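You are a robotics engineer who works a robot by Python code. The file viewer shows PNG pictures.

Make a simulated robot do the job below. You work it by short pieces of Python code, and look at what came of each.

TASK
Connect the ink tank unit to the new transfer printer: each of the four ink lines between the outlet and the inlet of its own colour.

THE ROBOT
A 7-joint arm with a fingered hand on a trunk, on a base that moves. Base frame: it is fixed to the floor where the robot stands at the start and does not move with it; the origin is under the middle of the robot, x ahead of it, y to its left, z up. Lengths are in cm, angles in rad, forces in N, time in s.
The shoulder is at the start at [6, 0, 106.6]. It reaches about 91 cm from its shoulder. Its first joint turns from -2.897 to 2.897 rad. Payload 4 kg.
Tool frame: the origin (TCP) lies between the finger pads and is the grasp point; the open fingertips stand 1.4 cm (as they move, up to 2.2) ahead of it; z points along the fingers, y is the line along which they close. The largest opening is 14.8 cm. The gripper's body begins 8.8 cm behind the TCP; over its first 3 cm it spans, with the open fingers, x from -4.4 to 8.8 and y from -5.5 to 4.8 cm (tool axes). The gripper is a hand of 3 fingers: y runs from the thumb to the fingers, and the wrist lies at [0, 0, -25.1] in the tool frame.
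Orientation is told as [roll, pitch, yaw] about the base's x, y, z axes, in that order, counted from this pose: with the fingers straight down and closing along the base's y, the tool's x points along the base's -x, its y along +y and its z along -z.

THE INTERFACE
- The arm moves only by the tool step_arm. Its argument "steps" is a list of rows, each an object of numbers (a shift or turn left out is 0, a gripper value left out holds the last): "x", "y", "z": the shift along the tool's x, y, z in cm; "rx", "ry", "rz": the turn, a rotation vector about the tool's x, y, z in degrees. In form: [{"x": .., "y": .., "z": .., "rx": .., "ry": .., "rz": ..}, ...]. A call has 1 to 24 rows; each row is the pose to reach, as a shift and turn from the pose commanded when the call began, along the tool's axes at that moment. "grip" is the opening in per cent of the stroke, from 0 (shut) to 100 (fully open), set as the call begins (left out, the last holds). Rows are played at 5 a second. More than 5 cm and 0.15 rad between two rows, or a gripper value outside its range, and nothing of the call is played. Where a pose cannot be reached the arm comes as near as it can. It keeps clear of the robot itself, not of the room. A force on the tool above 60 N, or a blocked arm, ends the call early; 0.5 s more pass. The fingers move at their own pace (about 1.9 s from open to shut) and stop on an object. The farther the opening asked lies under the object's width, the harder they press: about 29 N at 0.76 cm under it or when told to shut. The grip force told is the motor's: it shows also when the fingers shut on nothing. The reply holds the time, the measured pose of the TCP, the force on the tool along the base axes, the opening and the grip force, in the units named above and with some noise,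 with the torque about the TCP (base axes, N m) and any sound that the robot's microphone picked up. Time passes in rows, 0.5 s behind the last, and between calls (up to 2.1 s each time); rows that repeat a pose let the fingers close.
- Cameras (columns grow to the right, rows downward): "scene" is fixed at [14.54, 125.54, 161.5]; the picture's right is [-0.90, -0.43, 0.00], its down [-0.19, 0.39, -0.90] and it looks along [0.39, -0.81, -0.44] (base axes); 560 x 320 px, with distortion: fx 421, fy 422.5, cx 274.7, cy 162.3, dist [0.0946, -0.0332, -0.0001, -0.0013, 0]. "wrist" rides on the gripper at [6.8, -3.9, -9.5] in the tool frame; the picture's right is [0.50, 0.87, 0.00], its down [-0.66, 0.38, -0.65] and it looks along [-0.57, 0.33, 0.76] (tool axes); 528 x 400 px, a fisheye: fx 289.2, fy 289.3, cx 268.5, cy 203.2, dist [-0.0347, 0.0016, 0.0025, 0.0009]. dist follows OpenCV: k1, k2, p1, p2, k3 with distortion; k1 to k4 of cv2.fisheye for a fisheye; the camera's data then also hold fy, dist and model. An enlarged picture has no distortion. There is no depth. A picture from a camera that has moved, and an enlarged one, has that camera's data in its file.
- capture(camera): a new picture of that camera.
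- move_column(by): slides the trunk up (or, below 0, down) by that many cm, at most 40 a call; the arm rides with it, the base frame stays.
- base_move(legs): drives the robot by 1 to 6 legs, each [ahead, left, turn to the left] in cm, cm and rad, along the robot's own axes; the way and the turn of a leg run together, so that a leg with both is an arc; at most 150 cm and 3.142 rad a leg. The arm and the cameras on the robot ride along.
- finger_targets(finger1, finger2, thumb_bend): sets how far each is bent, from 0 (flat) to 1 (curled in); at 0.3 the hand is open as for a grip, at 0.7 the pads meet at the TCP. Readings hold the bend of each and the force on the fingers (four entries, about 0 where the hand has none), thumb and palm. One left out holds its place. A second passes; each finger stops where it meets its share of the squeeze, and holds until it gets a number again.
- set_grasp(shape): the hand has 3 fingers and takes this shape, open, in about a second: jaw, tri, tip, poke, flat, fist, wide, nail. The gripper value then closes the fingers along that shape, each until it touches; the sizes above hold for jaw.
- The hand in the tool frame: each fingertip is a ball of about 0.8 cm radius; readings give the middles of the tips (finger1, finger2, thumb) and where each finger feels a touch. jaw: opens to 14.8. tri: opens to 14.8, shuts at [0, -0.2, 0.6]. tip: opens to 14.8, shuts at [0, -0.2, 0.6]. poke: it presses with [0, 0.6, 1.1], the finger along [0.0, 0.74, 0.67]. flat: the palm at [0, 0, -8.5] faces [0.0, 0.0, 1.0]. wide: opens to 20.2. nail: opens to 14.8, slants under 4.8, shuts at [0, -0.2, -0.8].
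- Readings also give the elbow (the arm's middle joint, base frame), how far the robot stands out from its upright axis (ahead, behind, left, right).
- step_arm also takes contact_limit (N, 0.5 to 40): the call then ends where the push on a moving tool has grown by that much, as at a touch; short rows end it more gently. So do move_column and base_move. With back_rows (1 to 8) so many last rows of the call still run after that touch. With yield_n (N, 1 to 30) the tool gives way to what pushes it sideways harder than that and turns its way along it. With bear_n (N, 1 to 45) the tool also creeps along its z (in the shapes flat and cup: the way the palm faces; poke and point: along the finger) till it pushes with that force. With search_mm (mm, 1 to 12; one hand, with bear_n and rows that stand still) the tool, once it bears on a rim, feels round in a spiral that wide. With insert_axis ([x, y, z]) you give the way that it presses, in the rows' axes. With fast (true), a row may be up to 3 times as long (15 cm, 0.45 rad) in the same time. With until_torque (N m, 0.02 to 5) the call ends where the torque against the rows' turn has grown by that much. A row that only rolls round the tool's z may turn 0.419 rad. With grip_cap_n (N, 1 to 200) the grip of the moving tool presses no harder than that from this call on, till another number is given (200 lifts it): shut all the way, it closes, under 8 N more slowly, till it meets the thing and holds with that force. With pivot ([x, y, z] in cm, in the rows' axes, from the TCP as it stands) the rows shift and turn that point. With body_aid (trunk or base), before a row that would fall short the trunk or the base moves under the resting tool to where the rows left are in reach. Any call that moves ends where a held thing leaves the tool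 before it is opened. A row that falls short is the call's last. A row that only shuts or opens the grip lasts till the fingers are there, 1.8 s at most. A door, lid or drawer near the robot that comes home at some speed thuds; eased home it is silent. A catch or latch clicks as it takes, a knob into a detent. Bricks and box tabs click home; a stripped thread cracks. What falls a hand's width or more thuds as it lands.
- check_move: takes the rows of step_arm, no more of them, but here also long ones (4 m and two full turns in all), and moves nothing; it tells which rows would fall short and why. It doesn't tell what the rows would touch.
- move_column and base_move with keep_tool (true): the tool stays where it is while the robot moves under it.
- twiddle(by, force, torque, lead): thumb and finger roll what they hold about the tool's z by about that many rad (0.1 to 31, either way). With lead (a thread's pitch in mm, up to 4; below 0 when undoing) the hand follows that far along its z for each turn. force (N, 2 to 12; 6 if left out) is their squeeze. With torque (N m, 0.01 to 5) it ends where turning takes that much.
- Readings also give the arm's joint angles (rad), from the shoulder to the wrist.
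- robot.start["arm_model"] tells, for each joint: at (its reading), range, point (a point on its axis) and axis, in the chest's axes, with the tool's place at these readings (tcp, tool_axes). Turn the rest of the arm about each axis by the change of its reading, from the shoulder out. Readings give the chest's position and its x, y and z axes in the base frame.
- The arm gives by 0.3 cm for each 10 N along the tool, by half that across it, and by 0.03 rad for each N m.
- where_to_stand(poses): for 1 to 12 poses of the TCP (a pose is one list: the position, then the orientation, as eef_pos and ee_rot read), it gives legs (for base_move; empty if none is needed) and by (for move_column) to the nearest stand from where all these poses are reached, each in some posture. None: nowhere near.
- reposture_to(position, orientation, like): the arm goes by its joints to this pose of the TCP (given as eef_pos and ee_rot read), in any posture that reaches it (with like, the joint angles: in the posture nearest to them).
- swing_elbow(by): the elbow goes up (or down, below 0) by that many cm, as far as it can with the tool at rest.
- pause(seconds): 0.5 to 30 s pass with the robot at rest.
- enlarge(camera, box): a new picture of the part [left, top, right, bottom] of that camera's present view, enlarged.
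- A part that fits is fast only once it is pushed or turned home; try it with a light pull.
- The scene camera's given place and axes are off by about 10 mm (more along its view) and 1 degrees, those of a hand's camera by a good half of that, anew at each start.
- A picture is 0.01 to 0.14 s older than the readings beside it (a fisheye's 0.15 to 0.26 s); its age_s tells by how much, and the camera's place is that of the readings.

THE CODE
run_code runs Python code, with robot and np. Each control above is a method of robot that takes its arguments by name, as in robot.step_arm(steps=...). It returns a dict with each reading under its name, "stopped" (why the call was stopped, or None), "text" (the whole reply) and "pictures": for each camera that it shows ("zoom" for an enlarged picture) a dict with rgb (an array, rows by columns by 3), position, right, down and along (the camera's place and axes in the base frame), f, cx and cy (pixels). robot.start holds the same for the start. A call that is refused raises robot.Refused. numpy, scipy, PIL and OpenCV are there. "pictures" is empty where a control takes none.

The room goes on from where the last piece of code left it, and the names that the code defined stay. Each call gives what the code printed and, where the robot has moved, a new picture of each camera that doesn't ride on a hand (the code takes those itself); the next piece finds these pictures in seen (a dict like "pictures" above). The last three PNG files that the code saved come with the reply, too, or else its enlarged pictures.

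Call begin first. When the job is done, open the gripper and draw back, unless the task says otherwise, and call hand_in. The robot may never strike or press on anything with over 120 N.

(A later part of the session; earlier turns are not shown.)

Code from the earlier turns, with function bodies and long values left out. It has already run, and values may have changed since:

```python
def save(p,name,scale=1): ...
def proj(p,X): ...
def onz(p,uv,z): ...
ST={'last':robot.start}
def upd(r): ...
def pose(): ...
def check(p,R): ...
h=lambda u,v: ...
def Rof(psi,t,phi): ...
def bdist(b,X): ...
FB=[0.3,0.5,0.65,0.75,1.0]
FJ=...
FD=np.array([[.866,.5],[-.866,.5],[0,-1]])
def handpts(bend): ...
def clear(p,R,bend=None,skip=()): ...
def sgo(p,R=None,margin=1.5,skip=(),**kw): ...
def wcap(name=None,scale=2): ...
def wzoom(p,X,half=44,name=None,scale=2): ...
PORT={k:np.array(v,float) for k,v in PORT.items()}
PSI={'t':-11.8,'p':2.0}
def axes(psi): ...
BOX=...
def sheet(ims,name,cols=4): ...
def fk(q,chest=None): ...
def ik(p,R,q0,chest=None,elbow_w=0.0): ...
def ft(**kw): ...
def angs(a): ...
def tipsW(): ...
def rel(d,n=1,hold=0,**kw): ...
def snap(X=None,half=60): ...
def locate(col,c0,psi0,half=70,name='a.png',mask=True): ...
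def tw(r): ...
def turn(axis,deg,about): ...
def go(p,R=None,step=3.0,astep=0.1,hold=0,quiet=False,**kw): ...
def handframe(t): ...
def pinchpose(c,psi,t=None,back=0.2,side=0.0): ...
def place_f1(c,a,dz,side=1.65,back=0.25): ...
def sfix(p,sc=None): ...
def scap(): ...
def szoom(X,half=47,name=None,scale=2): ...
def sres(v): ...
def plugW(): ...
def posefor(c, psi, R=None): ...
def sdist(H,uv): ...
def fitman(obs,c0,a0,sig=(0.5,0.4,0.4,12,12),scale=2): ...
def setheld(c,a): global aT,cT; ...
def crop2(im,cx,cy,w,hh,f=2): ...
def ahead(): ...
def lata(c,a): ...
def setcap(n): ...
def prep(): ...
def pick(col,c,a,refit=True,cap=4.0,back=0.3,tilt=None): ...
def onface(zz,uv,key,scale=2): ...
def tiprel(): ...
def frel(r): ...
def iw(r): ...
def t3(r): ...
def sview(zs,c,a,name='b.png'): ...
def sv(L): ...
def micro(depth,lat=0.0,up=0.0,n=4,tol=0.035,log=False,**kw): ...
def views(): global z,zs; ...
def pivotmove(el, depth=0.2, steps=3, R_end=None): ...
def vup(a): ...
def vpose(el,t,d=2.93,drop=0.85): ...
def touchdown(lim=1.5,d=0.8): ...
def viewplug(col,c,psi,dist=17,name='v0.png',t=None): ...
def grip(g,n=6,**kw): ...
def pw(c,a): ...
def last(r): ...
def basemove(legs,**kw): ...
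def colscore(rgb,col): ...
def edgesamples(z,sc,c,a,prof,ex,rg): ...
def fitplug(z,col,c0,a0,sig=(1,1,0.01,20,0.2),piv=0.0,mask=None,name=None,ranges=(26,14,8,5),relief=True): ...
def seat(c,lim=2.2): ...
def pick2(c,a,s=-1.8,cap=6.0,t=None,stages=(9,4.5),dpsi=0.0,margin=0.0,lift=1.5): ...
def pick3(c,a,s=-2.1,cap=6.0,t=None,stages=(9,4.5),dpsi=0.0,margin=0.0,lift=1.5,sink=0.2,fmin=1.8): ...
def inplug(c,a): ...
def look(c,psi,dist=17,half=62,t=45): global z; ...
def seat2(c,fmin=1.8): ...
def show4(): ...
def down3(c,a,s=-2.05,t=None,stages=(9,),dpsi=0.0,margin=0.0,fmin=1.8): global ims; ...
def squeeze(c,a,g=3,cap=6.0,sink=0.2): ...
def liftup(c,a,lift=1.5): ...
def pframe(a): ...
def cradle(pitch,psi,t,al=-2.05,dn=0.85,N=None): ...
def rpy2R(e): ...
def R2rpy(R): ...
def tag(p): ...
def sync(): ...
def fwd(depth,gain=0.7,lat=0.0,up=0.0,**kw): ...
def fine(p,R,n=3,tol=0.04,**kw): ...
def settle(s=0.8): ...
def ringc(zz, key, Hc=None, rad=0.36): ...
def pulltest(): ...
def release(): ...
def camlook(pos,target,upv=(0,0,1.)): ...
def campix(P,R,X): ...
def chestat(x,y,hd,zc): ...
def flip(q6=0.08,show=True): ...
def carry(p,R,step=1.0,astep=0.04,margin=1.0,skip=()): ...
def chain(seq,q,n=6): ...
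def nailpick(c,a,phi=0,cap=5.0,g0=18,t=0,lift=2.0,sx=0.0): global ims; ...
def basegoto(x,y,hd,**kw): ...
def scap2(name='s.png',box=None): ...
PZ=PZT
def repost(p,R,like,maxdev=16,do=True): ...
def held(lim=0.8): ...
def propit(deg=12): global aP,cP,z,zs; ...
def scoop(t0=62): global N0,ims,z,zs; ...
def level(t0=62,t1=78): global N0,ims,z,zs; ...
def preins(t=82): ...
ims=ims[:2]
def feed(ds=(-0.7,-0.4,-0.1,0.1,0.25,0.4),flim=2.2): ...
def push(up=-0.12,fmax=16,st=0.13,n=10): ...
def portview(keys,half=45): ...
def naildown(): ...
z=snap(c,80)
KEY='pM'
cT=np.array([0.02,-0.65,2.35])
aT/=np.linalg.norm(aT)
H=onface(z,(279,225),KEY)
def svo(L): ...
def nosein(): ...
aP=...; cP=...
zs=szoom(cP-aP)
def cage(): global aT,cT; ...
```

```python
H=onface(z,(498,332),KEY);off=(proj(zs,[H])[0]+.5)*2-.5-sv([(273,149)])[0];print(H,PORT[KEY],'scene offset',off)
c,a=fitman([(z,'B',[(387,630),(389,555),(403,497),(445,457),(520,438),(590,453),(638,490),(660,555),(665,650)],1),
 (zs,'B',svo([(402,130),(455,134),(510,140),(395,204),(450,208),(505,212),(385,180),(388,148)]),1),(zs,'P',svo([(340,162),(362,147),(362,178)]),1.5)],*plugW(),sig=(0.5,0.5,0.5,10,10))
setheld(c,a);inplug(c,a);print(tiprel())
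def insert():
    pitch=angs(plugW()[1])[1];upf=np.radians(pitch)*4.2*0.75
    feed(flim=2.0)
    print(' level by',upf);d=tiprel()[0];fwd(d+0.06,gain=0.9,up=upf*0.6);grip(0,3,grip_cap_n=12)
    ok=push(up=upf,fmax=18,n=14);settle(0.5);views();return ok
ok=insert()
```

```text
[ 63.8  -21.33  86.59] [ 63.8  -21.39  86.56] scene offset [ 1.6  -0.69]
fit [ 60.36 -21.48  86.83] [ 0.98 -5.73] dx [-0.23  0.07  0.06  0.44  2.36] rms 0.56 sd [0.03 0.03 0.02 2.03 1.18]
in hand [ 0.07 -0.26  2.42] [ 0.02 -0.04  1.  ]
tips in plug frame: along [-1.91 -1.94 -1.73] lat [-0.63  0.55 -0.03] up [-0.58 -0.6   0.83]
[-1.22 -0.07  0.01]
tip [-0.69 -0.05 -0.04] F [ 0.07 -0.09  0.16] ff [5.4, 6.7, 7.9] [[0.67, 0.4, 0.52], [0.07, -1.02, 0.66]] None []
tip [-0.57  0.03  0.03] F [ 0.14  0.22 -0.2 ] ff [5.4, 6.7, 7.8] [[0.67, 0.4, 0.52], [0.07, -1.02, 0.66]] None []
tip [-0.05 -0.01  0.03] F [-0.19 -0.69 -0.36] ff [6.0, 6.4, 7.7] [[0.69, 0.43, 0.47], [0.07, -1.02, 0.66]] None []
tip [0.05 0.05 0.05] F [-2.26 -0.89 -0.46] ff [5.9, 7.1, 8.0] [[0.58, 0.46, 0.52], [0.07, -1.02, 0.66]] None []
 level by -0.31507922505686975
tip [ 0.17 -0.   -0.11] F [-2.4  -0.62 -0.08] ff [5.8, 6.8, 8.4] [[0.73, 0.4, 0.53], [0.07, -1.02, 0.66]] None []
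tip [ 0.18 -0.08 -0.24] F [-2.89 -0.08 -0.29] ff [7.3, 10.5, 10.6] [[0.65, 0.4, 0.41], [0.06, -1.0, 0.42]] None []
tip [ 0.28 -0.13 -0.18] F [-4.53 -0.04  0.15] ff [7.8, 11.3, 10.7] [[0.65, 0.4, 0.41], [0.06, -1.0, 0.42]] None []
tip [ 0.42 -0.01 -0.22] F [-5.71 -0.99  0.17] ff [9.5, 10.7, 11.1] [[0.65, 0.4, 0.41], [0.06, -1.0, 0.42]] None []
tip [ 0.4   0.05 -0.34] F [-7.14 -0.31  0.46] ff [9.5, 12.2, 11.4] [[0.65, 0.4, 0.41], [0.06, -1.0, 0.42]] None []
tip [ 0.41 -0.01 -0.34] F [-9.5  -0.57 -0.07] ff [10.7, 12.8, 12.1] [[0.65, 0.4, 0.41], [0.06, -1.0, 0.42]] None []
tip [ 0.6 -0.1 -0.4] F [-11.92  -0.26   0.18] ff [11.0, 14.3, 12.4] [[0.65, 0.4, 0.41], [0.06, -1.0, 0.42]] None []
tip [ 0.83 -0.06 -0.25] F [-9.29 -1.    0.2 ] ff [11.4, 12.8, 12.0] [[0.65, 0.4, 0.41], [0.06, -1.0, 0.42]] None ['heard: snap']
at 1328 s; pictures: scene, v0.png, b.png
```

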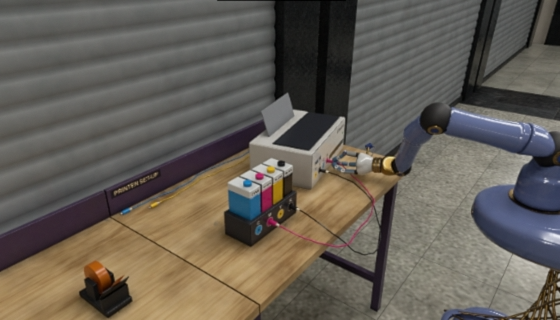

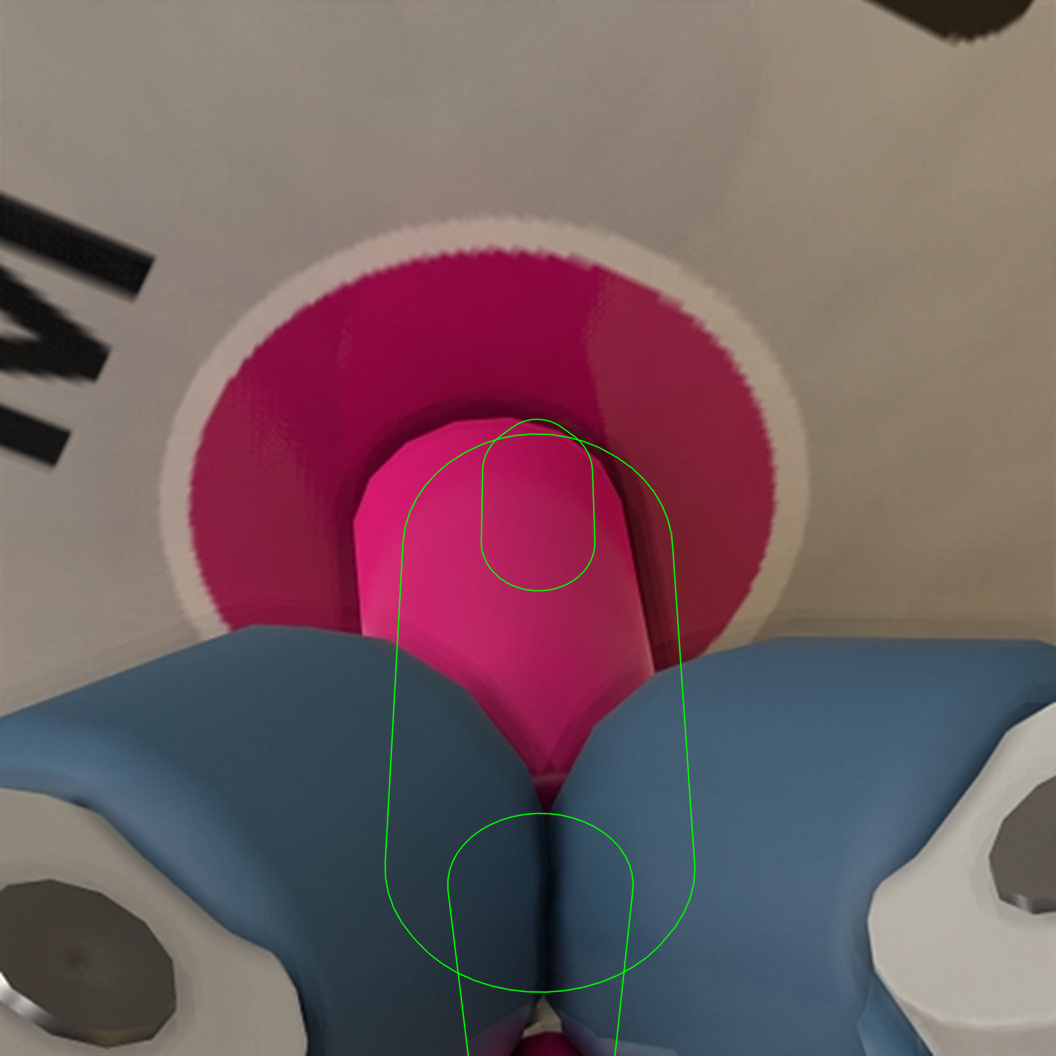

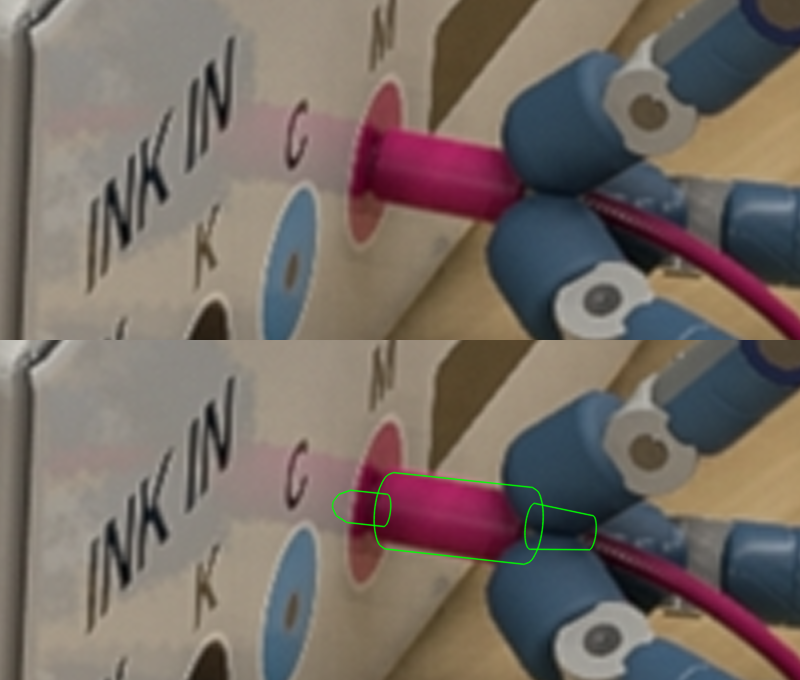

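```python
def finish(extra=True):
    if extra and frel(ST['last'])[0]>-12: fwd(tiprel()[0]+0.12,gain=0.0)
    pulltest();release();settle(0.5);szoom(H-axes(PSI[KEY[0]])[0]*1.5,47,'b.png')
finish();portview(['pC','pY'])
```

```text
tip [ 0.84 -0.1  -0.28] F [-9.63 -1.12 -0.37] ff [11.8, 13.1, 11.8] [[0.65, 0.4, 0.41], [0.06, -1.0, 0.42]] None []
  pull [ 0.83 -0.08 -0.25] [-5.09 -1.79 -0.08]
  pull [ 0.85  0.06 -0.28] [-2.67 -1.36 -0.71]
  pull [ 0.85  0.06 -0.3 ] [-0.82 -0.6   0.31]
  pull [ 0.84  0.1  -0.32] [ 0.33 -1.63  0.35]
  pull [ 0.8   0.16 -0.25] [ 2.74 -2.08 -0.49]
None
at 1340 s; pictures: scene, b.png, a.png
```

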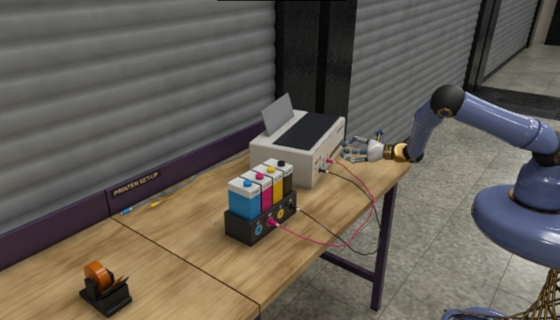

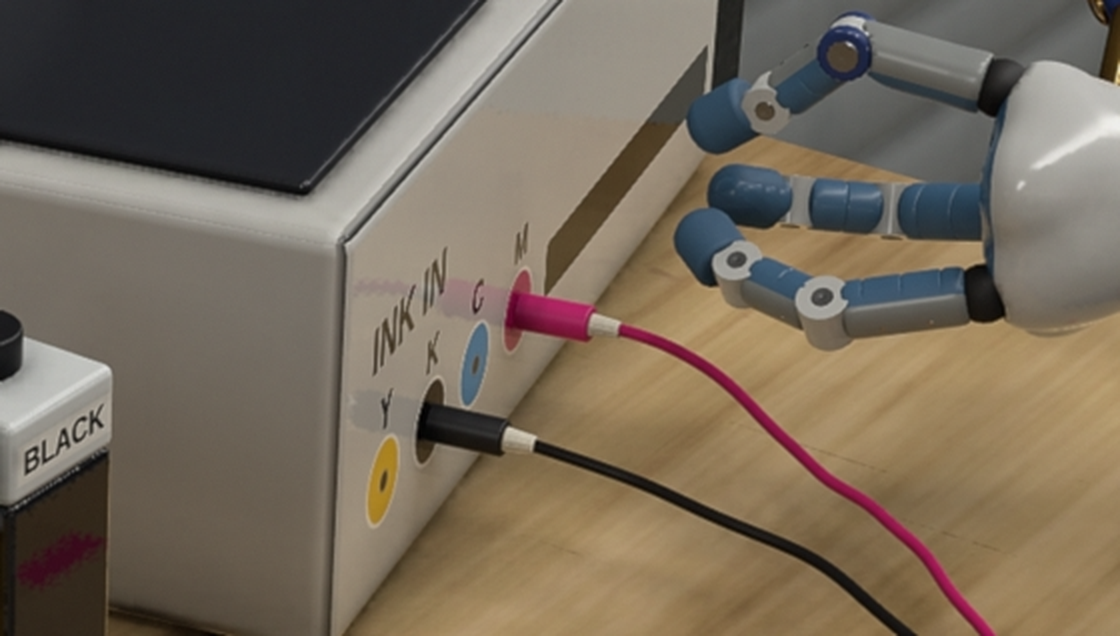

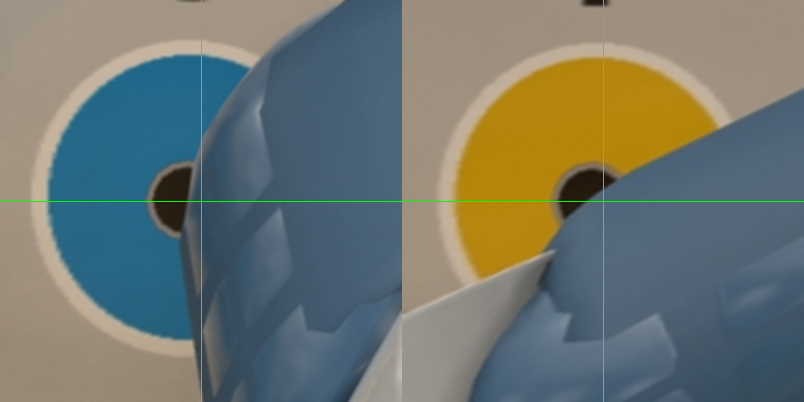

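```python
P,R=pose();r=sgo(P+[-4,0,16],Rof(0,70,-90),quiet=True);r=sgo([52,-30,125],Rof(-10,60,-90),quiet=True);grip(70,8)
r=basegoto(5,-35,0);P,R=pose();print(P)
Rl=Rof(-15,55,-90);print(check([80,-52,128],Rl));r=sgo([80,-52,128],Rl,quiet=True);print(r['short'],r['joint angles']);settle(0.6);p=wcap('w.png')
```

```text
base [4.77, -35.16, -0.001] [5.1, -34.98, 108.75] None [70.25, -51.01, 124.95]
[ 70.25 -51.01 124.95]
every row is in reach
fingertips at the last pose, as now bent (base frame): [[77.5, -56.6, 125.2], [80.2, -46.7, 125.2], [83.8, -53.0, 132.6]]
False [-0.312, 0.628, -1.051, 1.066, -2.262, -0.798, -0.414]
at 1351 s; pictures: scene, w.png
```

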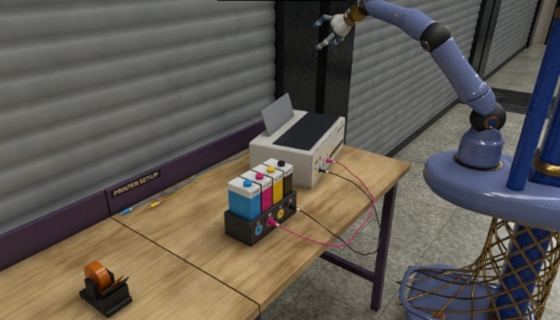

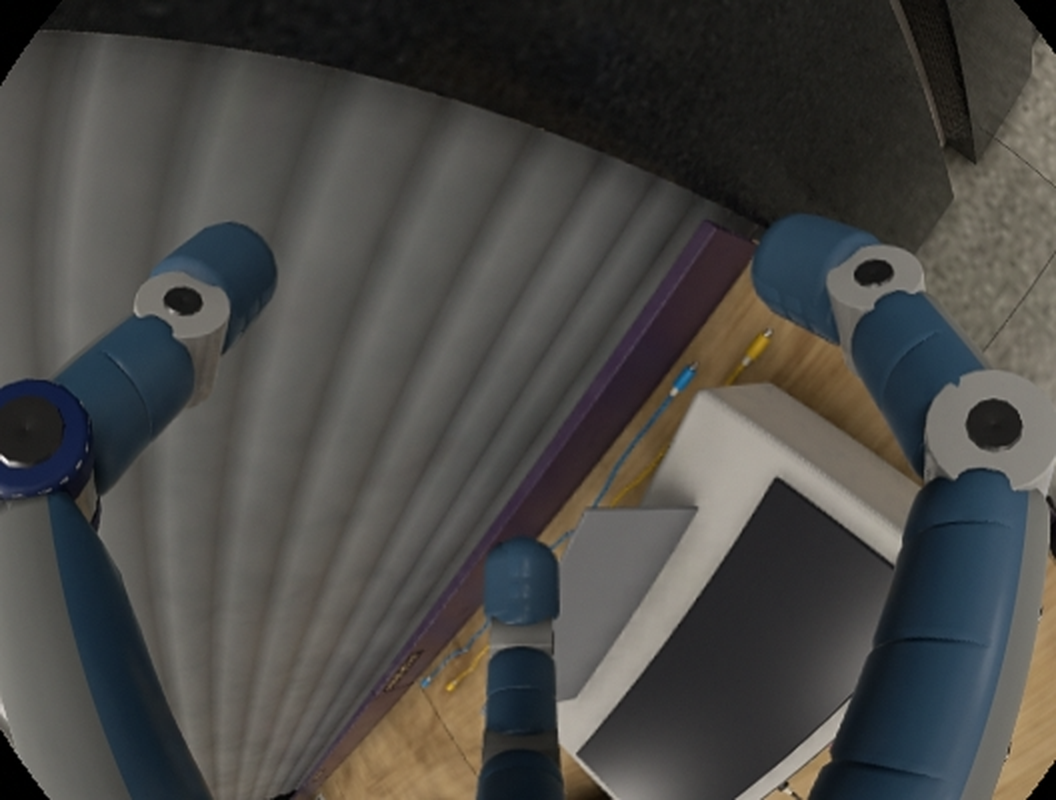

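```python
r=sgo([66,-40,128],Rof(-8,58,-90),quiet=True);print(r['joint angles'])
r=basemove([[-12,0,0],[0,90,0]]);r=upd(robot.move_column(by=6))
r=basegoto(18,54,-0.2);print(r['joint angles'],r['chest position'],r['stands out'])
```

```text
[-1.553, 0.312, -1.895, 1.778, -2.4, -0.515, -0.524]
base [-6.88, 53.83, -0.002] [-6.88, 53.56, 108.61] None [54.28, 48.32, 128.09]
base [18.1, 53.92, -0.202] [17.9, 53.79, 114.49] None [76.83, 36.46, 133.99]
[-1.55, 0.314, -1.895, 1.775, -2.395, -0.52, -0.525] [17.9, 53.79, 114.49] [66.1, 33.1, 31.8, 31.2]
at 1365 s; pictures: scene
```

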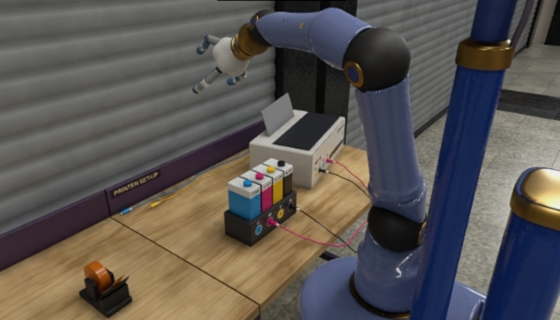

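```python
repost([88,42,118],Rof(-12,55,-90),[-0.2,0.5,-0.4,1.4,-0.3,0.2,-2.4])
r=sgo([96,36,104],Rof(-14,52,-90),quiet=True);print(r['short'],r['joint angles']);settle(0.6);p=wcap('w.png')
zY=wzoom(p,[109,33,82.7],90,'v0.png')
```

```text
q [-1.55  0.31 -1.9   1.77 -2.4  -0.52 -0.53] -> [-0.1   0.34 -0.04  1.75 -0.4   0.11 -2.69] 0.0 dev 6.0 clear (15.43, 'bottles', 8)
[-0.065, 0.339, -0.002, 1.745, -0.562, 0.113, -2.546] None
False [0.016, 0.784, 0.002, 1.431, -0.614, 0.026, -2.512]
at 1370 s; pictures: scene, w.png, v0.png
```

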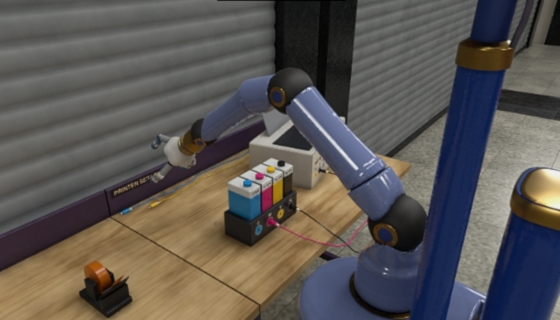

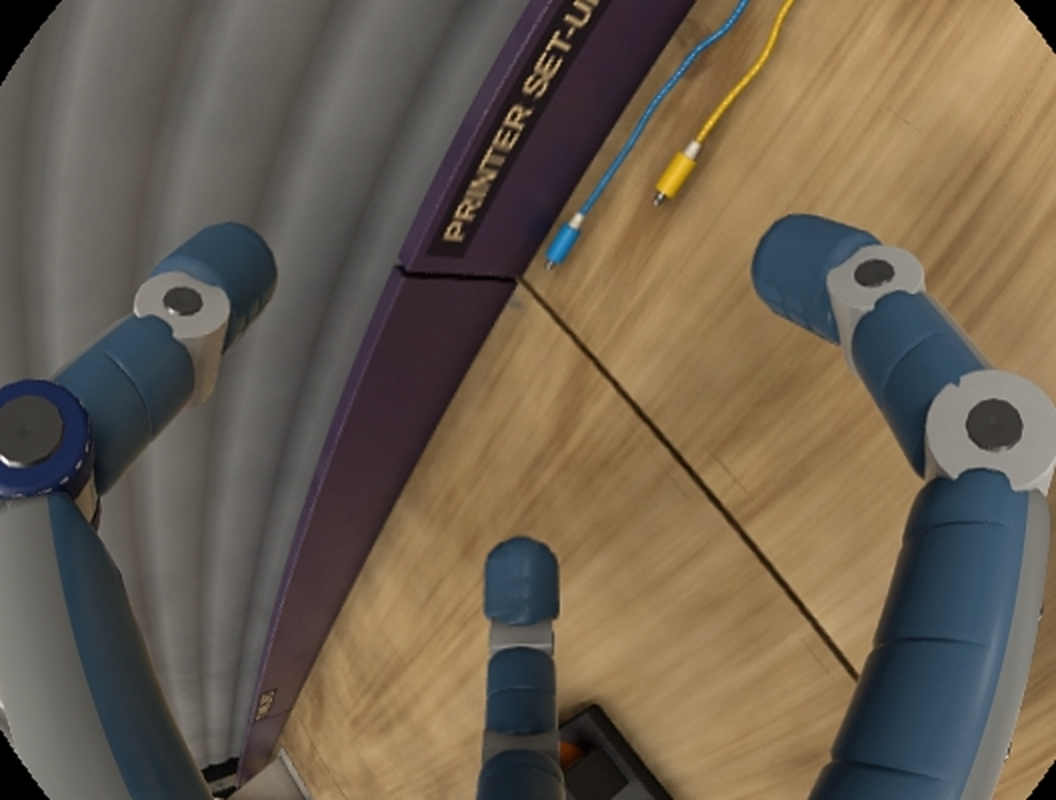

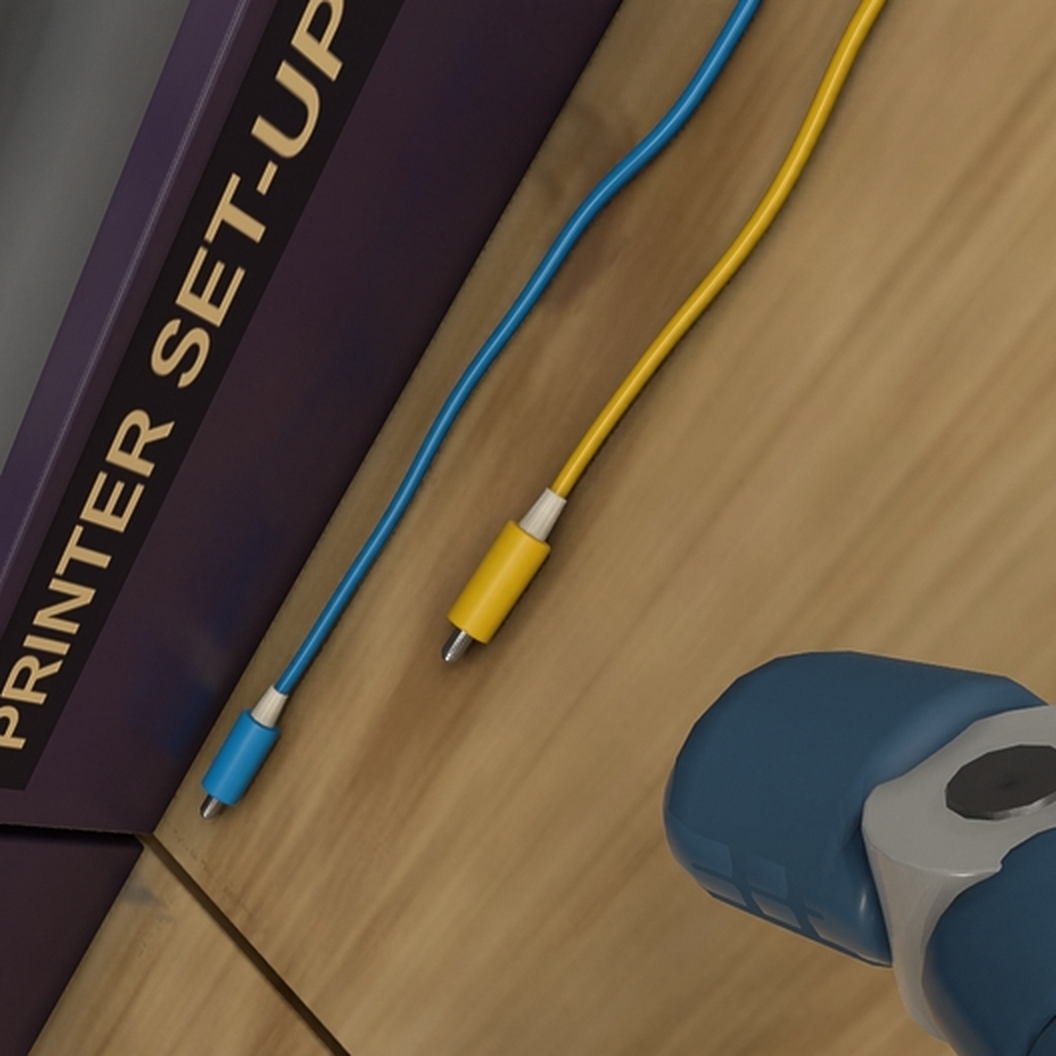

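```python
TZ=82.05
def W(u,v,zc): return onz(zY,h(u,v),zc)
cY=W(499,582,PZ);aY=W(450,658,PZ)-W(556,494,PZ);aY/=np.linalg.norm(aY);cC=W(241,757,PZ);aC=W(206,816,PZ)-W(279,690,PZ);aC/=np.linalg.norm(aC)
print('Y',cY,angs(aY),'C',cC,angs(aC))
Yc=np.array([W(u,v,TZ+0.3) for u,v in [(565,482),(600,430),(665,345),(735,260),(790,178),(835,85)]]);Cc=np.array([W(u,v,TZ+0.25) for u,v in [(290,680),(345,590),(405,495),(465,385),(530,297),(600,200),(675,120)]])
b0,b1=W(152,832,TZ),W(620,5,TZ);bd=(b0-b1)/np.linalg.norm(b0-b1);bn=np.array([bd[1],-bd[0],0]);print('board',b0,b1,angs(bd))
print(Yc,(b0-Yc)@bn);print(Cc,(b0-Cc)@bn);print((b0-cY)@bn,(b0-cC)@bn)
r=upd(robot.set_grasp(shape='poke'));print(r['fingertips'],r['bend'],r['opening']);settle(0.5);p=wcap('w.png');zs=szoom(pose()[0]+[-4,0,3],47,'b.png')
```

```text
Y [108.25  30.9   82.7 ] [79.44  0.  ] C [114.01  38.07  82.7 ] [78.95  0.  ]
board [116.94  41.93  82.05] [112.23  19.04  82.05] [78.37  0.  ]
[[107.95  28.32  82.35]
 [107.69  27.07  82.35]
 [107.1   25.1   82.35]
 [106.44  23.27  82.35]
 [106.12  21.69  82.35]
 [106.14  20.05  82.35]] [6.06 6.07 6.25 6.53 6.52 6.17]
[[113.67  35.48  82.3 ]
 [113.03  32.63  82.3 ]
 [112.36  29.87  82.3 ]
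 [111.93  27.05  82.3 ]
 [111.14  24.89  82.3 ]
 [110.39  22.72  82.3 ]
 [109.4   21.03  82.3 ]] [1.91 1.96 2.06 1.91 2.25 2.54 3.17]
6.288234832898222 2.093165921682776
[[1.64, 0.9, -3.17], [-1.58, 0.89, -3.05], [-0.04, 0.37, 0.51]] [0.78, 0.77, 0.92] 0.0
at 1372 s; pictures: scene, w.png, b.png
```

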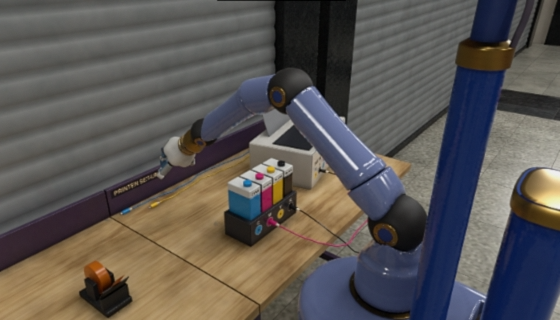

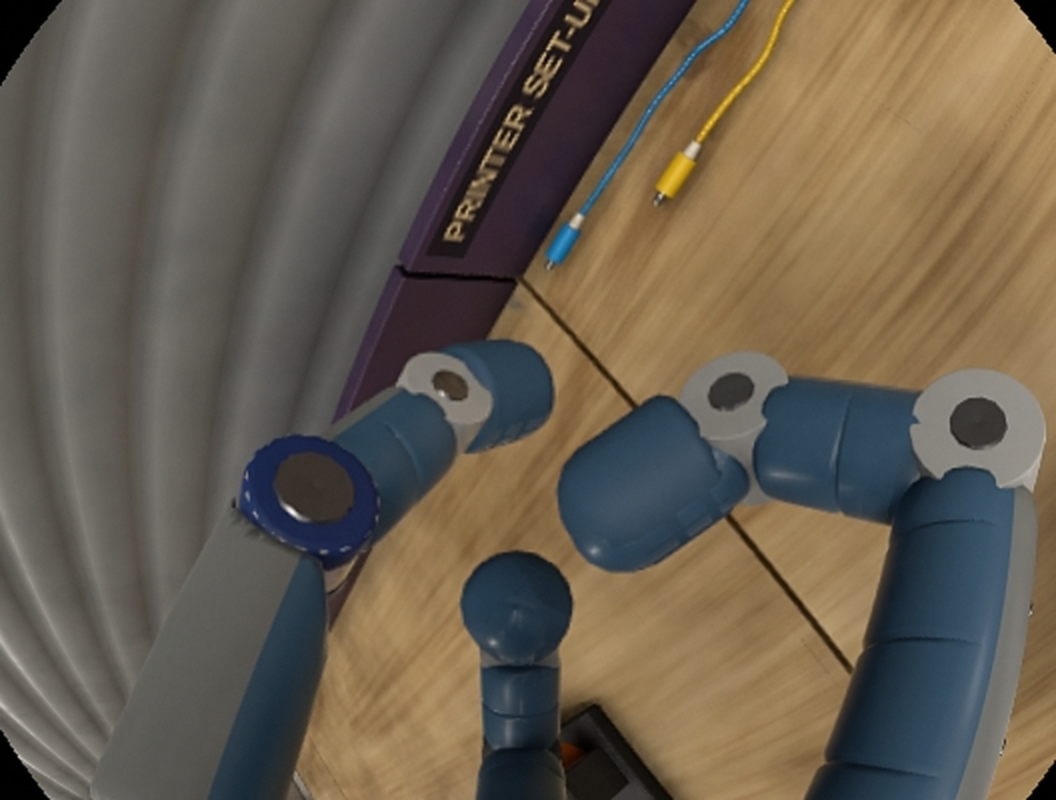

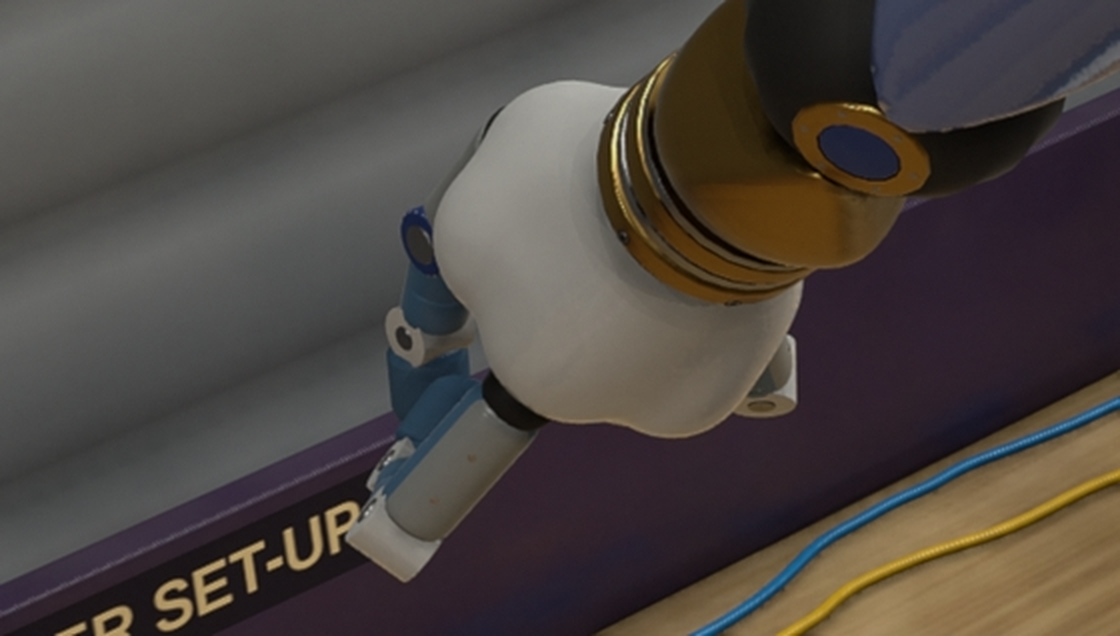

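```python
print(FB);print(FJ);print(FD)
upd(robot.set_grasp(shape='tip'));grip(30,8)
r=ft(finger1=1.0,finger2=1.0);r=settle(1.0);print(r['fingertips'],r['bend'])
outs=[]
for tb in (0.70,0.76):
    r=ft(thumb_bend=tb);r=settle(0.8);print(tb,r['fingertips'],r['bend'],r['finger forces'])
p=wcap('w.png');zs=szoom(pose()[0]+[-3,0,2],47,'b.png')
Hh=handpts(r['bend'])
for t in (40,45,50,55):
    R=Rof(0,t,-90);X=Hh[:,:3]@R.T;low=X[:,2]-Hh[:,3];print(t,'pair lowest',low[5:17].min().round(2),low[5:17].argmin(),'thumb',low[17].round(2),'body',low[:5].min().round(2),'fwd',(X[:,0]+Hh[:,3]).max().round(2),X[17].round(2))
```

```text
[0.3, 0.5, 0.65, 0.75, 1.0]
[[[ 8.2   0.6 ]
  [ 7.7  -1.3 ]
  [ 7.6  -4.8 ]]

 [[ 4.5   0.6 ]
  [ 5.1  -1.1 ]
  [ 6.8  -4.2 ]]

 [[ 1.7   0.65]
  [ 2.9  -0.9 ]
  [ 5.1  -3.5 ]]

 [[ 0.05  0.03]
  [ 1.6  -1.1 ]
  [ 4.1  -3.4 ]]

 [[-2.76 -3.9 ]
  [-0.7  -3.1 ]
  [ 2.75 -3.6 ]]]
[[ 0.87  0.5 ]
 [-0.87  0.5 ]
 [ 0.   -1.  ]]
[[0.49, -0.62, -0.95], [-0.49, -0.55, -0.94], [0.05, -3.1, 0.65]] [0.77, 0.77, 0.36]
0.7 [[0.47, -0.39, -1.23], [-0.47, -0.21, -1.18], [0.06, -0.84, 0.26]] [0.78, 0.77, 0.7] [0.0, 0.0, 0.0, 0.0, 0.1, 0.1]
0.76 [[0.7, -0.14, -1.67], [-0.62, -0.11, -1.57], [-0.06, -0.19, 0.08]] [0.78, 0.79, 0.72] [0.0, 0.1, 0.0, 0.0, 0.0, 0.1]
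40 pair lowest -0.37 0 thumb -0.62 body 3.43 fwd 2.32 [0.56 0.   0.18]
45 pair lowest -0.47 1 thumb -0.57 body 2.78 fwd 1.84 [0.54 0.   0.23]
50 pair lowest -0.6 1 thumb -0.52 body 2.07 fwd 1.43 [0.52 0.   0.28]
55 pair lowest -0.8 3 thumb -0.48 body 1.31 fwd 1.29 [0.49 0.   0.32]
at 1383 s; pictures: scene, w.png, b.png
```

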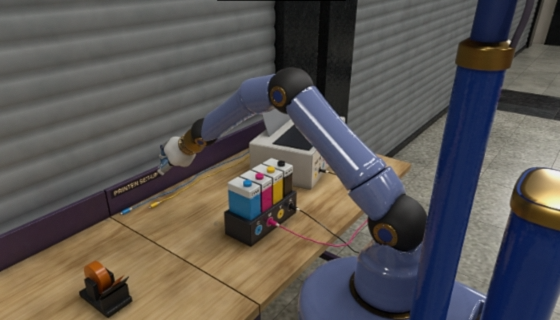

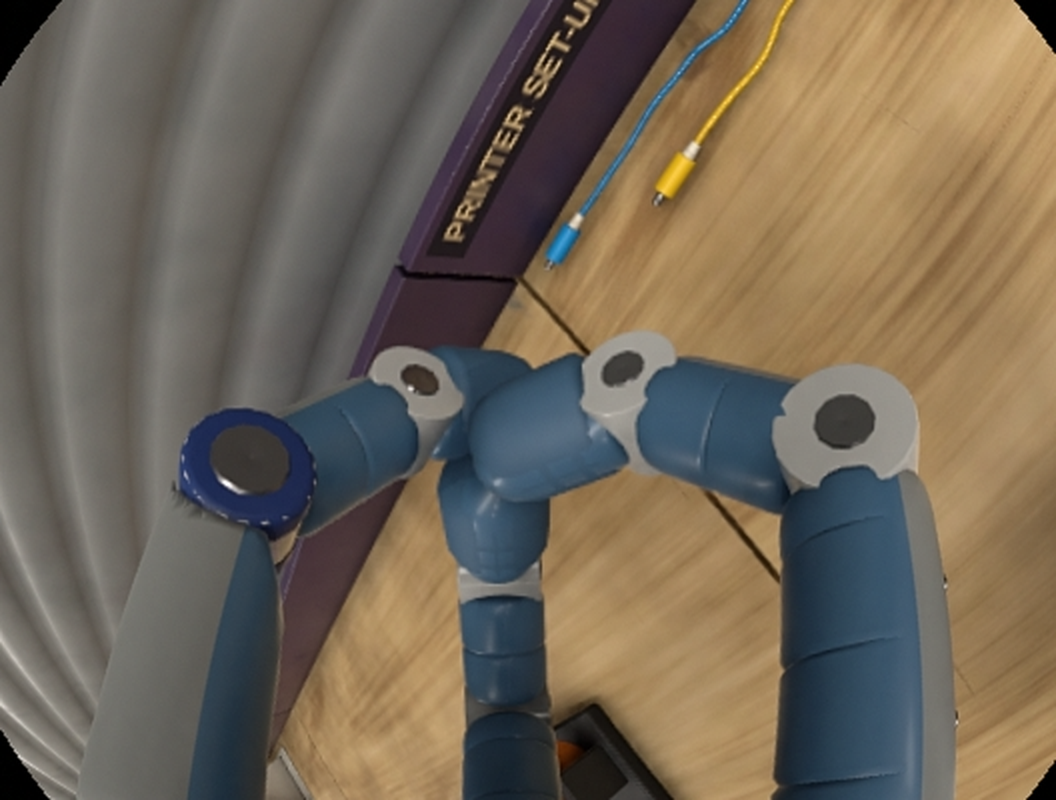

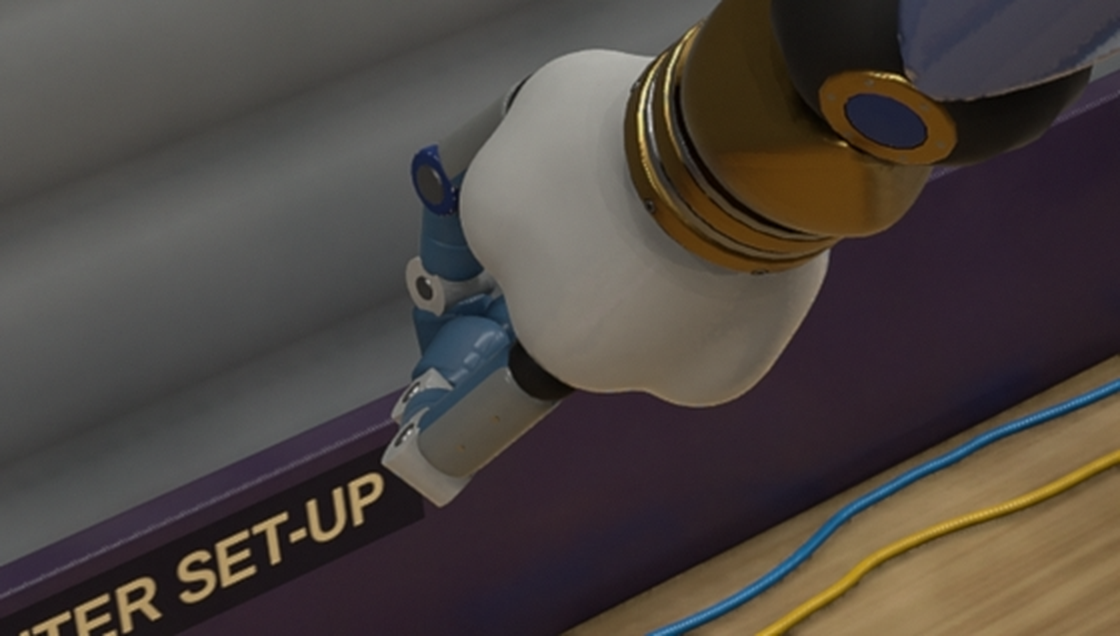

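```python
grip(30,6);r=upd(robot.set_grasp(shape='poke'));settle(0.6);print(ST['last']['fingertips'])
r=ft(finger1=0.80,finger2=0.80);r=settle(1.0);print(r['fingertips'],r['bend'],r['finger forces'],r['shape'])
p=wcap('w.png');zs=szoom(pose()[0]+[-3,0,2],47,'b.png')
for qq in (0.035,0.3):
    q=np.array([0,1.2,0,qq,0,0,0]);pts=fk(q)[2];print(np.linalg.norm(pts[5]-pts[1]))
```

```text
[[1.61, 0.9, -3.39], [-1.76, 0.95, -3.2], [-0.1, -0.01, 0.62]]
[[0.53, -0.21, -0.3], [-0.57, -0.22, -0.19], [0.02, -1.0, 1.11]] [0.74, 0.74, 0.79] [0.0, 0.1, 0.0, 0.0, 0.1, 0.0] fingers
66.12233620572844
66.35616417614725
at 1389 s; pictures: scene, w.png, b.png
```

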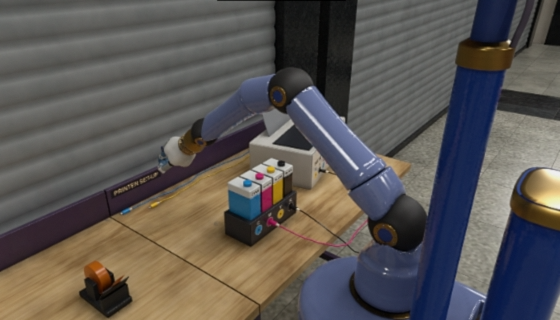

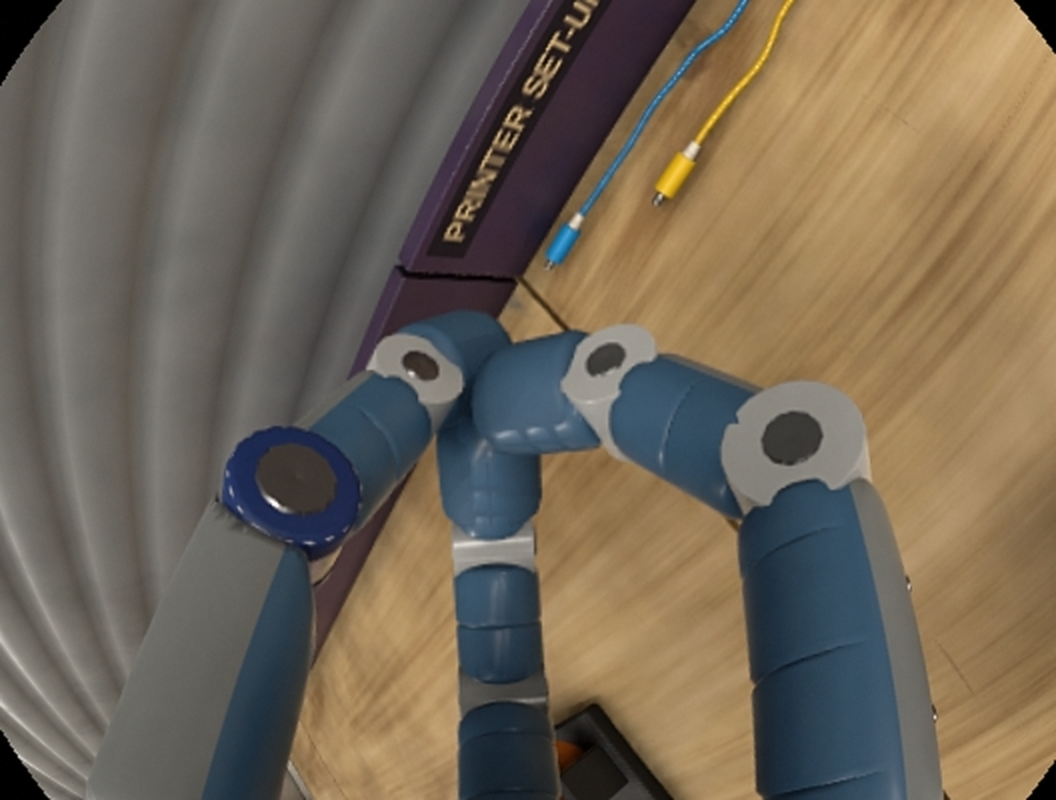

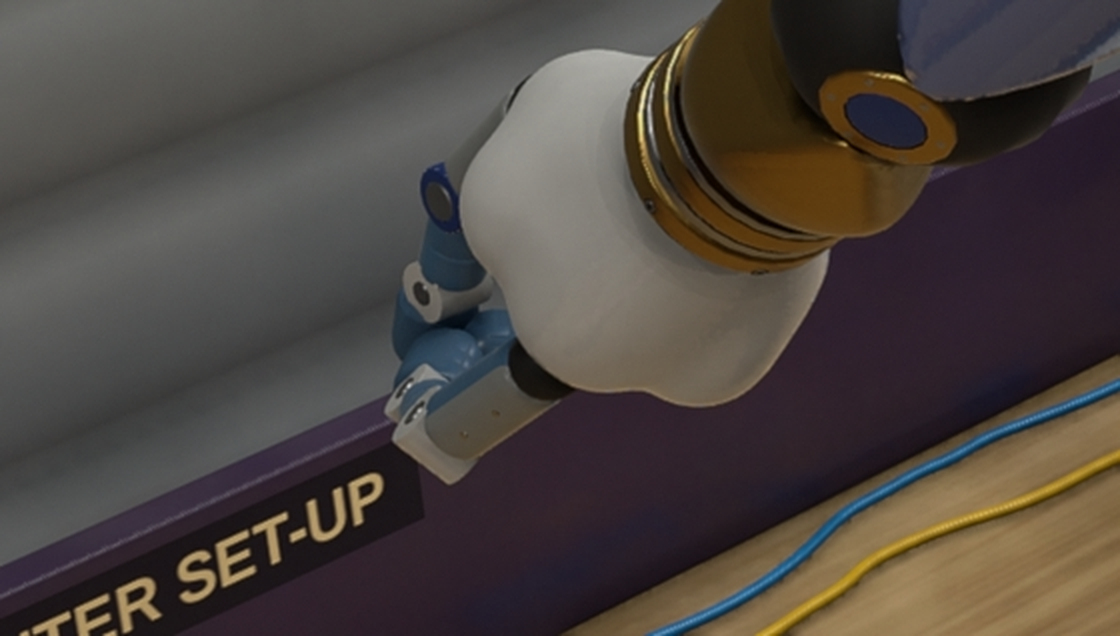

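```python
grip(30,6);r=upd(robot.set_grasp(shape='poke'));settle(0.8);print(ST['last']['fingertips'])
PK=np.array([0,0.05,0.58])
def armclear(q=None,chest=None):
    q=np.array(ST['last']['joint angles']) if q is None else q
    pts=fk(q,chest)[2];S=np.linspace(0,1,12)[:,None];X=np.vstack([pts[1]+(pts[3]-pts[1])*S,pts[3]+(pts[4]-pts[3])*S,pts[4]+(pts[5]-pts[4])*S]);rad=np.r_[[6.5]*12,[6.0]*12,[5.0]*12]
    out={k:(bdist(BOX[k],X)-rad).min() for k in ('bottles','tank','printer','tray','table')};k=min(out,key=out.get);return round(float(out[k]),1),k
def pokepose(x,y,zc,psi,t): R=Rof(psi,t,-90);return np.array([x,y,zc])-R@PK,R
q=np.array(ST['last']['joint angles'])
for b in [(27,54,-0.3,112),(28,58,-0.35,110),(27,52,-0.3,108)]:
    print(b);qq=q.copy()
    for x,y,psi,t in [(108.9,25,-25,44),(102,26.5,-30,36),(95,28,-30,25),(90,29,-30,15),(114.7,35,-13,47)]:
        P_,R_=pokepose(x,y,82.85,psi,t);qq,e,pts=ik(P_,R_,qq,chestat(*b),elbow_w=0.002);print('  ',(x,y),qq,round(e,2),round(np.linalg.norm(pts[5]-pts[1]),1),armclear(qq,chestat(*b)),clear(P_,R_,[0.7]*3,skip=('table',)))
```

```text
[[1.55, 1.02, -3.32], [-1.56, 0.85, -3.23], [-0.02, -0.03, 0.58]]
(27, 54, -0.3, 112)
   (108.9, 25) [ 0.05  1.37  0.1   0.75 -0.53  0.28 -2.63] 0.0 64.1 (3.4, 'bottles') (0.96, 'board', 20)
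   (102, 26.5) [ 0.01  1.16  0.    1.13 -0.49  0.27 -2.5 ] 0.0 59.7 (4.9, 'bottles') (7.23, 'board', 20)
   (95, 28) [ 0.1   1.03  0.1   1.33 -0.42  0.38 -2.63] 0.0 56.5 (4.3, 'bottles') (4.87, 'bottles', 3)
   (90, 29) [ 0.16  0.98  0.15  1.39 -0.31  0.54 -2.77] 0.0 55.5 (4.3, 'bottles') (4.38, 'bottles', 3)
   (114.7, 35) [-0.06  1.55  0.21  0.42 -0.37  0.37 -2.95] 0.0 66.1 (5.3, 'bottles') (-2.44, 'board', 20)
(28, 58, -0.35, 110)
   (108.9, 25) [ 0.09  1.35  0.17  0.74 -0.49  0.31 -2.77] 0.0 64.2 (3.1, 'bottles') (0.96, 'board', 20)
   (102, 26.5) [ 0.05  1.13  0.05  1.12 -0.43  0.29 -2.64] 0.0 59.9 (4.7, 'bottles') (7.23, 'board', 20)
   (95, 28) [ 0.13  1.    0.12  1.31 -0.35  0.42 -2.77] 0.0 56.8 (4.2, 'bottles') (4.87, 'bottles', 3)
   (90, 29) [ 0.18  0.95  0.15  1.36 -0.25  0.58 -2.89] 0.0 56.0 (4.2, 'bottles') (4.38, 'bottles', 3)
   (114.7, 35) [ 0.01  1.49  0.39  0.51 -0.57  0.37 -2.95] 0.0 65.7 (5.2, 'bottles') (-2.44, 'board', 20)
(27, 52, -0.3, 108)
   (108.9, 25) [ 0.02  1.25  0.07  0.87 -0.53  0.29 -2.57] 0.0 63.0 (3.3, 'bottles') (0.96, 'board', 20)
   (102, 26.5) [-0.02  1.06  0.    1.19 -0.5   0.31 -2.47] 0.0 58.7 (4.5, 'bottles') (7.23, 'board', 20)
   (95, 28) [ 0.07  0.93  0.1   1.38 -0.41  0.43 -2.61] 0.0 55.6 (4.1, 'bottles') (4.87, 'bottles', 3)
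   (90, 29) [ 0.13  0.88  0.15  1.43 -0.29  0.59 -2.75] 0.0 54.6 (4.2, 'bottles') (4.38, 'bottles', 3)
   (114.7, 35) [-0.09  1.39  0.12  0.62 -0.34  0.33 -2.87] 0.0 65.1 (5.4, 'bottles') (-2.44, 'board', 20)
at 1397 s; pictures: scene
```

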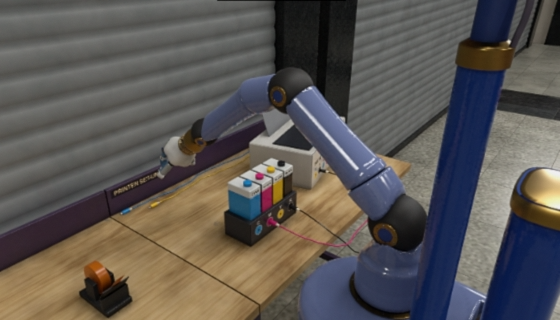

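```python
for k in ('board','wall'): BOX[k]=(BOX[k][0]+BOX[k][1][0]*1.8,BOX[k][1],BOX[k][2])
print(bdist(BOX['board'],np.array([b0+[0,0,3],b1+[0,0,3]])))
r=sgo([88,39,106],Rof(-18,50,-90),quiet=True)
r=basegoto(27,53,-0.28);r=upd(robot.move_column(by=-3.5));print(r['chest position'],r['eef_pos'],r['joint angles'])
hook=np.array([107.1,25.1,0])+bn*1.7
P_,R_=pokepose(hook[0]-4,hook[1]+1.5,92,-25,44);r=go(P_,R_,step=1.5,quiet=True);print(r['short'],r['joint angles'],armclear())
P_,R_=pokepose(hook[0],hook[1],85.5,-25,44);print(check(P_,R_));r=go(P_,R_,step=0.8,hold=2,quiet=True,contact_limit=6.0);settle(0.6);print(r['short'],r['joint angles'],armclear(),tipsW()[2])
z=snap(hook+[0,0,82.5],110);save(z,'v0.png',2);zs=szoom(hook+[-6,3,86],60,'b.png')
```

```text
[-0.1  -0.01]
base [26.89, 52.62, -0.281] [27.05, 52.86, 114.43] None [95.61, 32.29, 105.9]
[27.06, 52.82, 111.12] [95.5, 32.5, 102.49] [-0.304, 0.562, -0.344, 1.791, -0.496, -0.058, -2.424]
False [0.037, 0.993, 0.031, 1.211, -0.572, 0.201, -2.503] (8.8, 'bottles')
every row is in reach
fingertips at the last pose, as now bent (base frame): [[105.2, 24.8, 87.7], [106.7, 27.7, 87.7], [108.9, 24.8, 85.6]]
False [0.068, 1.274, 0.117, 0.838, -0.581, 0.304, -2.573] (5.2, 'bottles') [108.79  24.71  85.69]
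at 1408 s; pictures: scene, v0.png, b.png
```

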